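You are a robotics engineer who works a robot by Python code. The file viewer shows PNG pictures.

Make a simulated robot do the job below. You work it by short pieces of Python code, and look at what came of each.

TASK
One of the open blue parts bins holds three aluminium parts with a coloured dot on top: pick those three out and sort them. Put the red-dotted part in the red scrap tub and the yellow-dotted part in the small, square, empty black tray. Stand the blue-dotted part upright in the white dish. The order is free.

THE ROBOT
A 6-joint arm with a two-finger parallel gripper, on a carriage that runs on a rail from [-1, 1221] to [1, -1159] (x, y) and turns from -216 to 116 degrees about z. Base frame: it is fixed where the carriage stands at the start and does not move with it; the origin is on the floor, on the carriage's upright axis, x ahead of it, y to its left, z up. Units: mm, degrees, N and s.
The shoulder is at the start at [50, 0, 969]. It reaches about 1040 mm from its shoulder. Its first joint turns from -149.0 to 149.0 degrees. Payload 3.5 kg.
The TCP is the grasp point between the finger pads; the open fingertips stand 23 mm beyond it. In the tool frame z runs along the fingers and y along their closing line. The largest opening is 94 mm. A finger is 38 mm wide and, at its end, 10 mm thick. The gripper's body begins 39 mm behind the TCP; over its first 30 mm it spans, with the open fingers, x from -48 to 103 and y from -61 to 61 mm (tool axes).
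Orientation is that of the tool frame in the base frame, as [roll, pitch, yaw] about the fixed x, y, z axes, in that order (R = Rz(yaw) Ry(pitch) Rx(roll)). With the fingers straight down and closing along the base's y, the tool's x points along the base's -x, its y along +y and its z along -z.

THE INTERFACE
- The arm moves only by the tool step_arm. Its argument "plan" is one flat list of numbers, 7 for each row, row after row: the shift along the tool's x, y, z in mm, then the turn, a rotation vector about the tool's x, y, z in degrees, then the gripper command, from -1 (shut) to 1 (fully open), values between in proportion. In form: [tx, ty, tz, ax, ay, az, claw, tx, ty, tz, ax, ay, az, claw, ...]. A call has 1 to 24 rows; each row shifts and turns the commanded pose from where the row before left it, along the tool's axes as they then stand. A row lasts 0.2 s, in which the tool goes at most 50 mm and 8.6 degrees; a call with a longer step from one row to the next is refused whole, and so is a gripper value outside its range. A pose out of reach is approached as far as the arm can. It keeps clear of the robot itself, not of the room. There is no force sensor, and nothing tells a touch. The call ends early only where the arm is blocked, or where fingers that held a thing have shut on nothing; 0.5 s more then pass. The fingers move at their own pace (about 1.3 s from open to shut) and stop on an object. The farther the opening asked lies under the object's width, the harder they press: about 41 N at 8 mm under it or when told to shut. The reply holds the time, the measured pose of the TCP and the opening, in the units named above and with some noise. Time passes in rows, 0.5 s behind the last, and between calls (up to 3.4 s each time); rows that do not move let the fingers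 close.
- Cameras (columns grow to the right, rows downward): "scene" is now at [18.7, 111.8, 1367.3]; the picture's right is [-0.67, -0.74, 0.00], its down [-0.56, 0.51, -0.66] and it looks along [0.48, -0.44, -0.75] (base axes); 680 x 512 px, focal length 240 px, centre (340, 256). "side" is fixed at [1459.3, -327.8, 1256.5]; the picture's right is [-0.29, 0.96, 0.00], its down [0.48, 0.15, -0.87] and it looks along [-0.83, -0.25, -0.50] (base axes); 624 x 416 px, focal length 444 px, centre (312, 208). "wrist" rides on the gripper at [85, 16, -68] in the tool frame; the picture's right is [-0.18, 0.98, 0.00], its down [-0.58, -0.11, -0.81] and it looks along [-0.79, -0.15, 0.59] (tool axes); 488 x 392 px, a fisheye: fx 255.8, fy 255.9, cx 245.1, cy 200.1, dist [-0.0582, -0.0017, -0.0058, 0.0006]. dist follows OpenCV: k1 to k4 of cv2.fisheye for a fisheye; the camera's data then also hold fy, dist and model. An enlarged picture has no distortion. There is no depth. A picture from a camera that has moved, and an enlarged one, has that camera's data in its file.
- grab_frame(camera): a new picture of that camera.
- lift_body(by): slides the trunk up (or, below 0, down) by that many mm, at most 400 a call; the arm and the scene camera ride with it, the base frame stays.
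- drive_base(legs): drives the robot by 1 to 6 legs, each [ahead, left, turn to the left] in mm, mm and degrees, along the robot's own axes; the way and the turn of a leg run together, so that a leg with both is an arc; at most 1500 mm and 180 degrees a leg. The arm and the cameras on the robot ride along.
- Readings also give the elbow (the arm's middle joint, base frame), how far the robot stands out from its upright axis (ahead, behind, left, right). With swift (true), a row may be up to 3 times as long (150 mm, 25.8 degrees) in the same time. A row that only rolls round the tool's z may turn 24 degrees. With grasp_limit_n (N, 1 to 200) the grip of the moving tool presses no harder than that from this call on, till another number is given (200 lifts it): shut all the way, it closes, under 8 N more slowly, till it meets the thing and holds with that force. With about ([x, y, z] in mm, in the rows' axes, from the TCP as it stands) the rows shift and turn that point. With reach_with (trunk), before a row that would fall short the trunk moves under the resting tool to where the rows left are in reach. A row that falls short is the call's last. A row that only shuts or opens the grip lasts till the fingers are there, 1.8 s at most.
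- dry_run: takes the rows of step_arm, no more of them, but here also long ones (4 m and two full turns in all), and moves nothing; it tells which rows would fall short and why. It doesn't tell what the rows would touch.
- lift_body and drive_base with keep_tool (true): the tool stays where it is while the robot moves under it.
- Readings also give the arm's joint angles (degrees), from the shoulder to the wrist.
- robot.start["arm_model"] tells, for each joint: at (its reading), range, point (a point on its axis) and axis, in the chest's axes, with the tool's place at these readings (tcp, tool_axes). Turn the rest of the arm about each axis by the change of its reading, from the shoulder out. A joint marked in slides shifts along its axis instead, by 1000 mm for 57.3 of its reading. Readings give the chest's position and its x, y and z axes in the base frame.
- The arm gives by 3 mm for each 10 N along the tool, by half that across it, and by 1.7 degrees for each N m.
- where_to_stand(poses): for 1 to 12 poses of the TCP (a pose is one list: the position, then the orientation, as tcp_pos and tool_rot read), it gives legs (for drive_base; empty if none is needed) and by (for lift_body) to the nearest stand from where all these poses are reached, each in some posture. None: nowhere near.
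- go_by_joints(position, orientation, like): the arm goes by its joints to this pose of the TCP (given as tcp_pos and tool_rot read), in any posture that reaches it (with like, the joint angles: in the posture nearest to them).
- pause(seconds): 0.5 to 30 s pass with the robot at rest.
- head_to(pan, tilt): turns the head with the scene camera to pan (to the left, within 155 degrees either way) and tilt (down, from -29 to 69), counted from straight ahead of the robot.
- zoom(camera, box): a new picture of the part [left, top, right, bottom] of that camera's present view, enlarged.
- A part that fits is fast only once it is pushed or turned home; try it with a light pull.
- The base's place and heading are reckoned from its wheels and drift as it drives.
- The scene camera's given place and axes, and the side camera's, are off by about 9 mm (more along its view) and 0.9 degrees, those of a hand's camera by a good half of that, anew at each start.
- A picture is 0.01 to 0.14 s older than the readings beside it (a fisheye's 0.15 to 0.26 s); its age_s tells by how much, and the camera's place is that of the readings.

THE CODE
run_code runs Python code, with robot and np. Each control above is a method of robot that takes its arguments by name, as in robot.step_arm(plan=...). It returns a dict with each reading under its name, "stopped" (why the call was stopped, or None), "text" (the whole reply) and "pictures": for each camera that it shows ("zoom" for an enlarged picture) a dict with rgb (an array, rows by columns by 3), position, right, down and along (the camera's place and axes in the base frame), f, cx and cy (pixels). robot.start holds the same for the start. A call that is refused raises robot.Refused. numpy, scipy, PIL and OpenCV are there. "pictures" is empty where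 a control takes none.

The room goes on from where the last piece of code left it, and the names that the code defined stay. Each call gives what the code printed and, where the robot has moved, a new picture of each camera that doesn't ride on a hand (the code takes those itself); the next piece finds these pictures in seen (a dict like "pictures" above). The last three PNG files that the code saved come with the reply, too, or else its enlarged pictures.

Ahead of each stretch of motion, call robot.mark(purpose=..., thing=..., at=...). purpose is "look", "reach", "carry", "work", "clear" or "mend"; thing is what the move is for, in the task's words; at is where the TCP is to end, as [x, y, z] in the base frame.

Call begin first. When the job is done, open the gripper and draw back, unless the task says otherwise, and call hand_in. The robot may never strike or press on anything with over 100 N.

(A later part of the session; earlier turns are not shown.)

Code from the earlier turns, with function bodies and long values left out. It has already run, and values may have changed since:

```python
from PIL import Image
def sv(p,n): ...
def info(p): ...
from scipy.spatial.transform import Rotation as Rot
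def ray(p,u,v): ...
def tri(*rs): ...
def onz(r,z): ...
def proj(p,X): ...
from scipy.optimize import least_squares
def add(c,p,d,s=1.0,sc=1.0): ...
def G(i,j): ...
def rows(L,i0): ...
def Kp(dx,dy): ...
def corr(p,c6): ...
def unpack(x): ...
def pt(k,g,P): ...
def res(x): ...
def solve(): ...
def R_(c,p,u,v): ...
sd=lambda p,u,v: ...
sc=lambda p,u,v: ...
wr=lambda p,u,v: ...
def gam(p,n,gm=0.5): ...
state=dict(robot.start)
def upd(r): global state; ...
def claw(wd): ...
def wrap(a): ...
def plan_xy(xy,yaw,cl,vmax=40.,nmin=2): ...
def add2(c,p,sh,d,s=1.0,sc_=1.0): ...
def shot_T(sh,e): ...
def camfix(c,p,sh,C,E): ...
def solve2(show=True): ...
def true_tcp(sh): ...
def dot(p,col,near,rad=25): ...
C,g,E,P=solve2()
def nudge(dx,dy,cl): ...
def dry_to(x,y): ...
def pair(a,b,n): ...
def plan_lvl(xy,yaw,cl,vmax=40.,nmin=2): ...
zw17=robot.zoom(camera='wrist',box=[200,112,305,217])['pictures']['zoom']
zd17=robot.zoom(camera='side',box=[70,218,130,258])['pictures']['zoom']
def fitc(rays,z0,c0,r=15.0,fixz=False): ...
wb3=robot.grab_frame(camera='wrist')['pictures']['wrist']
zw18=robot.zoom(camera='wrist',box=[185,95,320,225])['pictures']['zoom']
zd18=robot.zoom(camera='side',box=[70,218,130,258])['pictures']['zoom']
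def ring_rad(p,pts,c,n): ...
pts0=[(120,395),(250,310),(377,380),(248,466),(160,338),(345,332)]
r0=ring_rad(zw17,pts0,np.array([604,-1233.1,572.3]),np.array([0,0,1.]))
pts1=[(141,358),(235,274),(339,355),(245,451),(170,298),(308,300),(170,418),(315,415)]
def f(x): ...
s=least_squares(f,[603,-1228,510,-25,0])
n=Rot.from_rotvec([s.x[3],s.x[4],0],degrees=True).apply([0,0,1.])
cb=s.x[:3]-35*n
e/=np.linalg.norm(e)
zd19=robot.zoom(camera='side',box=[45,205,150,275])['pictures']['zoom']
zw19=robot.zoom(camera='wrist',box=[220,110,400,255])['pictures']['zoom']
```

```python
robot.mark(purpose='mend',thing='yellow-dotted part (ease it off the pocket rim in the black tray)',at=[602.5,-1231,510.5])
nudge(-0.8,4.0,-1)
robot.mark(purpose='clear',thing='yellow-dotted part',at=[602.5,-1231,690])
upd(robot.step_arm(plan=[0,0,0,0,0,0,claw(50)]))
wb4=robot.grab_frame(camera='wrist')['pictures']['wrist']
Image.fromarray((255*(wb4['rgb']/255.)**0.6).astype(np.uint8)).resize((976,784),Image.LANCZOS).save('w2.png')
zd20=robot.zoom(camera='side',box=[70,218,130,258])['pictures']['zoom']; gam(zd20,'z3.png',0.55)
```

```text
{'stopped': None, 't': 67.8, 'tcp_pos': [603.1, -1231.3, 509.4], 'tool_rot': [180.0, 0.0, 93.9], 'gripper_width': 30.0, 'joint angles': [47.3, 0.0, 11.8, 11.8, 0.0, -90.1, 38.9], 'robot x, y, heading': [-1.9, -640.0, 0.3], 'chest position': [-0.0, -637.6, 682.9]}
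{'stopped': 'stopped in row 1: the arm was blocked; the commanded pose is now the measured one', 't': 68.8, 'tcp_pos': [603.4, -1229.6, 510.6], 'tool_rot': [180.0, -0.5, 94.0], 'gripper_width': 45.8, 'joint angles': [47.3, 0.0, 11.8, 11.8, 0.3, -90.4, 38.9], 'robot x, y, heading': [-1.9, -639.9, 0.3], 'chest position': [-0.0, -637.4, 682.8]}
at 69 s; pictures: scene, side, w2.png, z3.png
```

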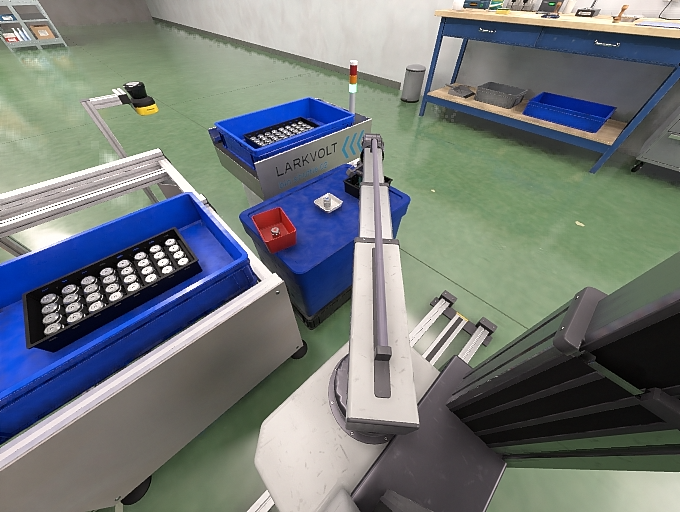

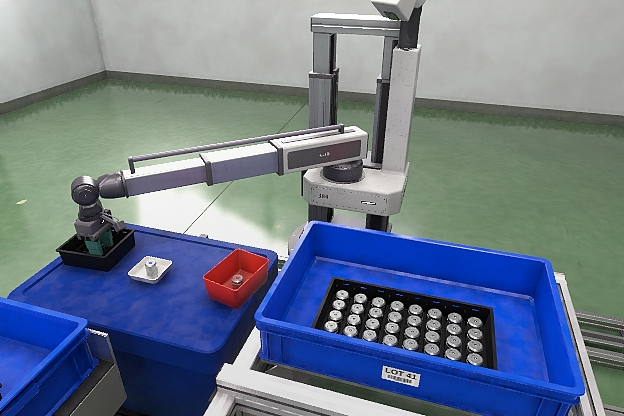

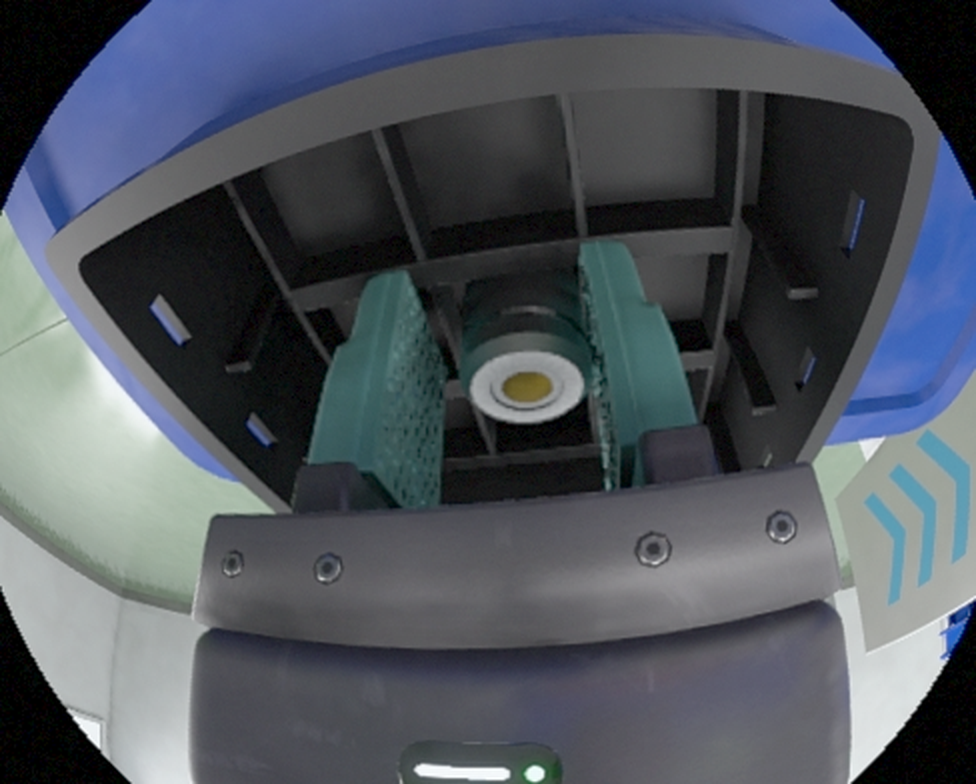

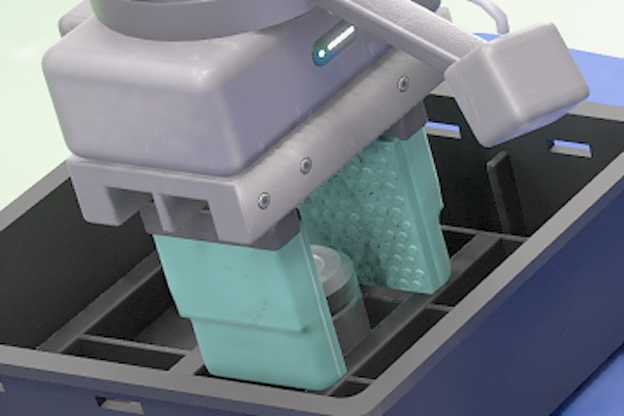

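```python
robot.mark(purpose='clear',thing='yellow-dotted part',at=[603,-1230,690])
upd(robot.lift_body(by=180))
w21=robot.grab_frame(camera='wrist')['pictures']['wrist']
Image.fromarray((255*(w21['rgb']/255.)**0.7).astype(np.uint8)).resize((976,784),Image.LANCZOS).save('w2.png')
zd21=robot.zoom(camera='side',box=[40,190,290,330])['pictures']['zoom']; sv(zd21,'z1.png')
zd22=robot.zoom(camera='side',box=[54,218,140,275])['pictures']['zoom']; gam(zd22,'z3.png',0.55)
```

```text
{'stopped': None, 't': 71.7, 'tcp_pos': [602.8, -1231.0, 691.8], 'tool_rot': [180.0, -0.6, 94.0], 'gripper_width': 44.4, 'joint angles': [47.3, 0.0, 11.8, 11.8, 0.3, -90.4, 38.9], 'robot x, y, heading': [-1.9, -639.9, 0.3], 'chest position': [0.8, -636.5, 862.3]}
at 72 s; pictures: scene, side, w2.png, z1.png, z3.png
```

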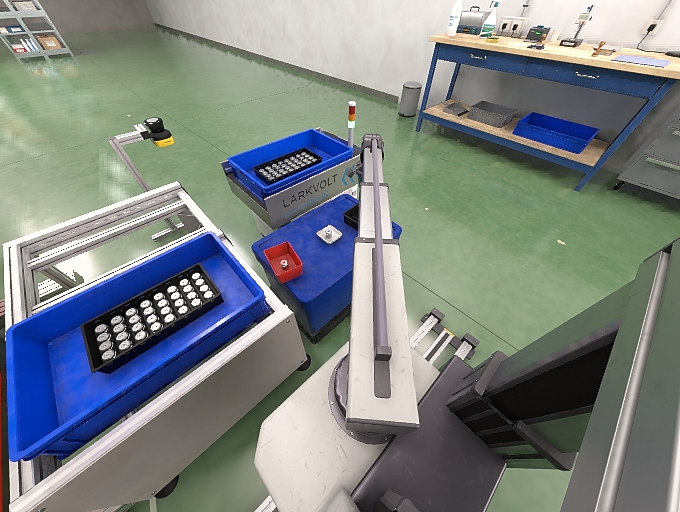

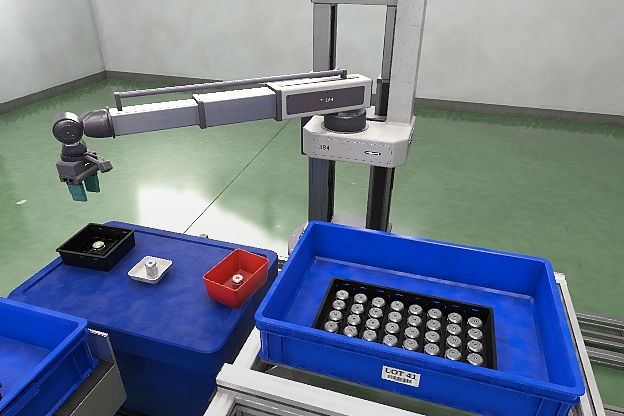

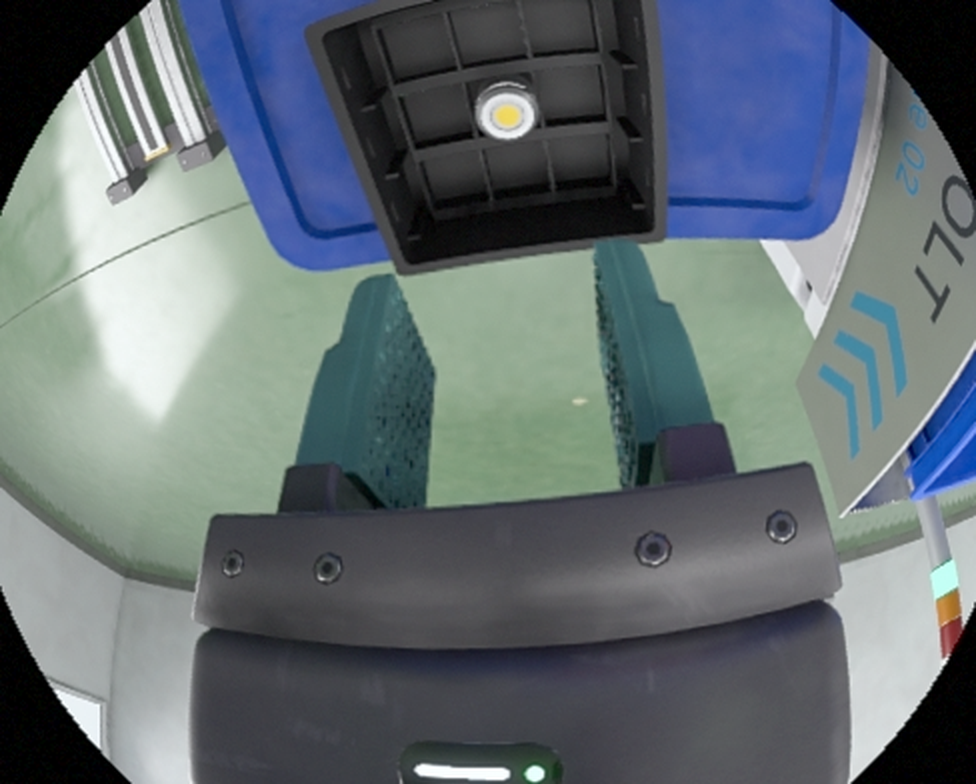

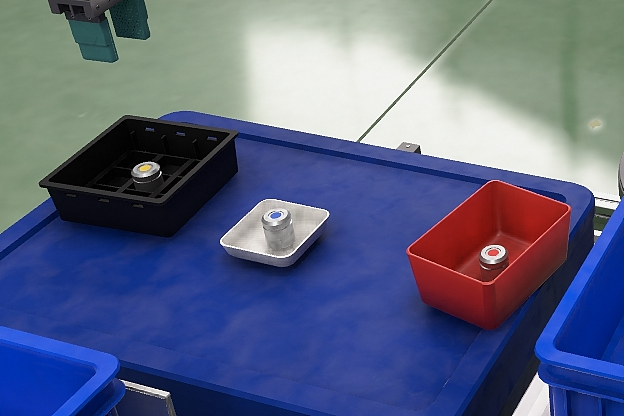

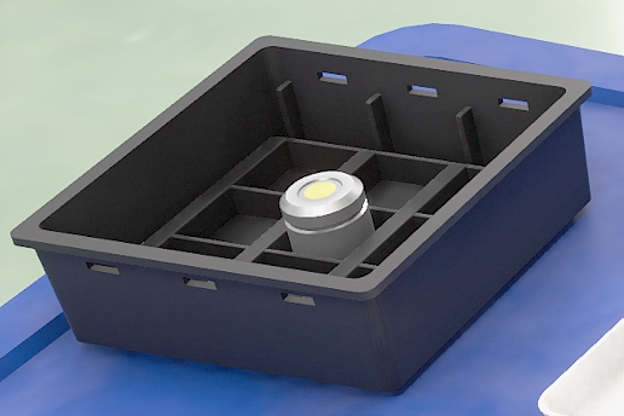

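Request:
hand_in()

```text
Handed in.
```

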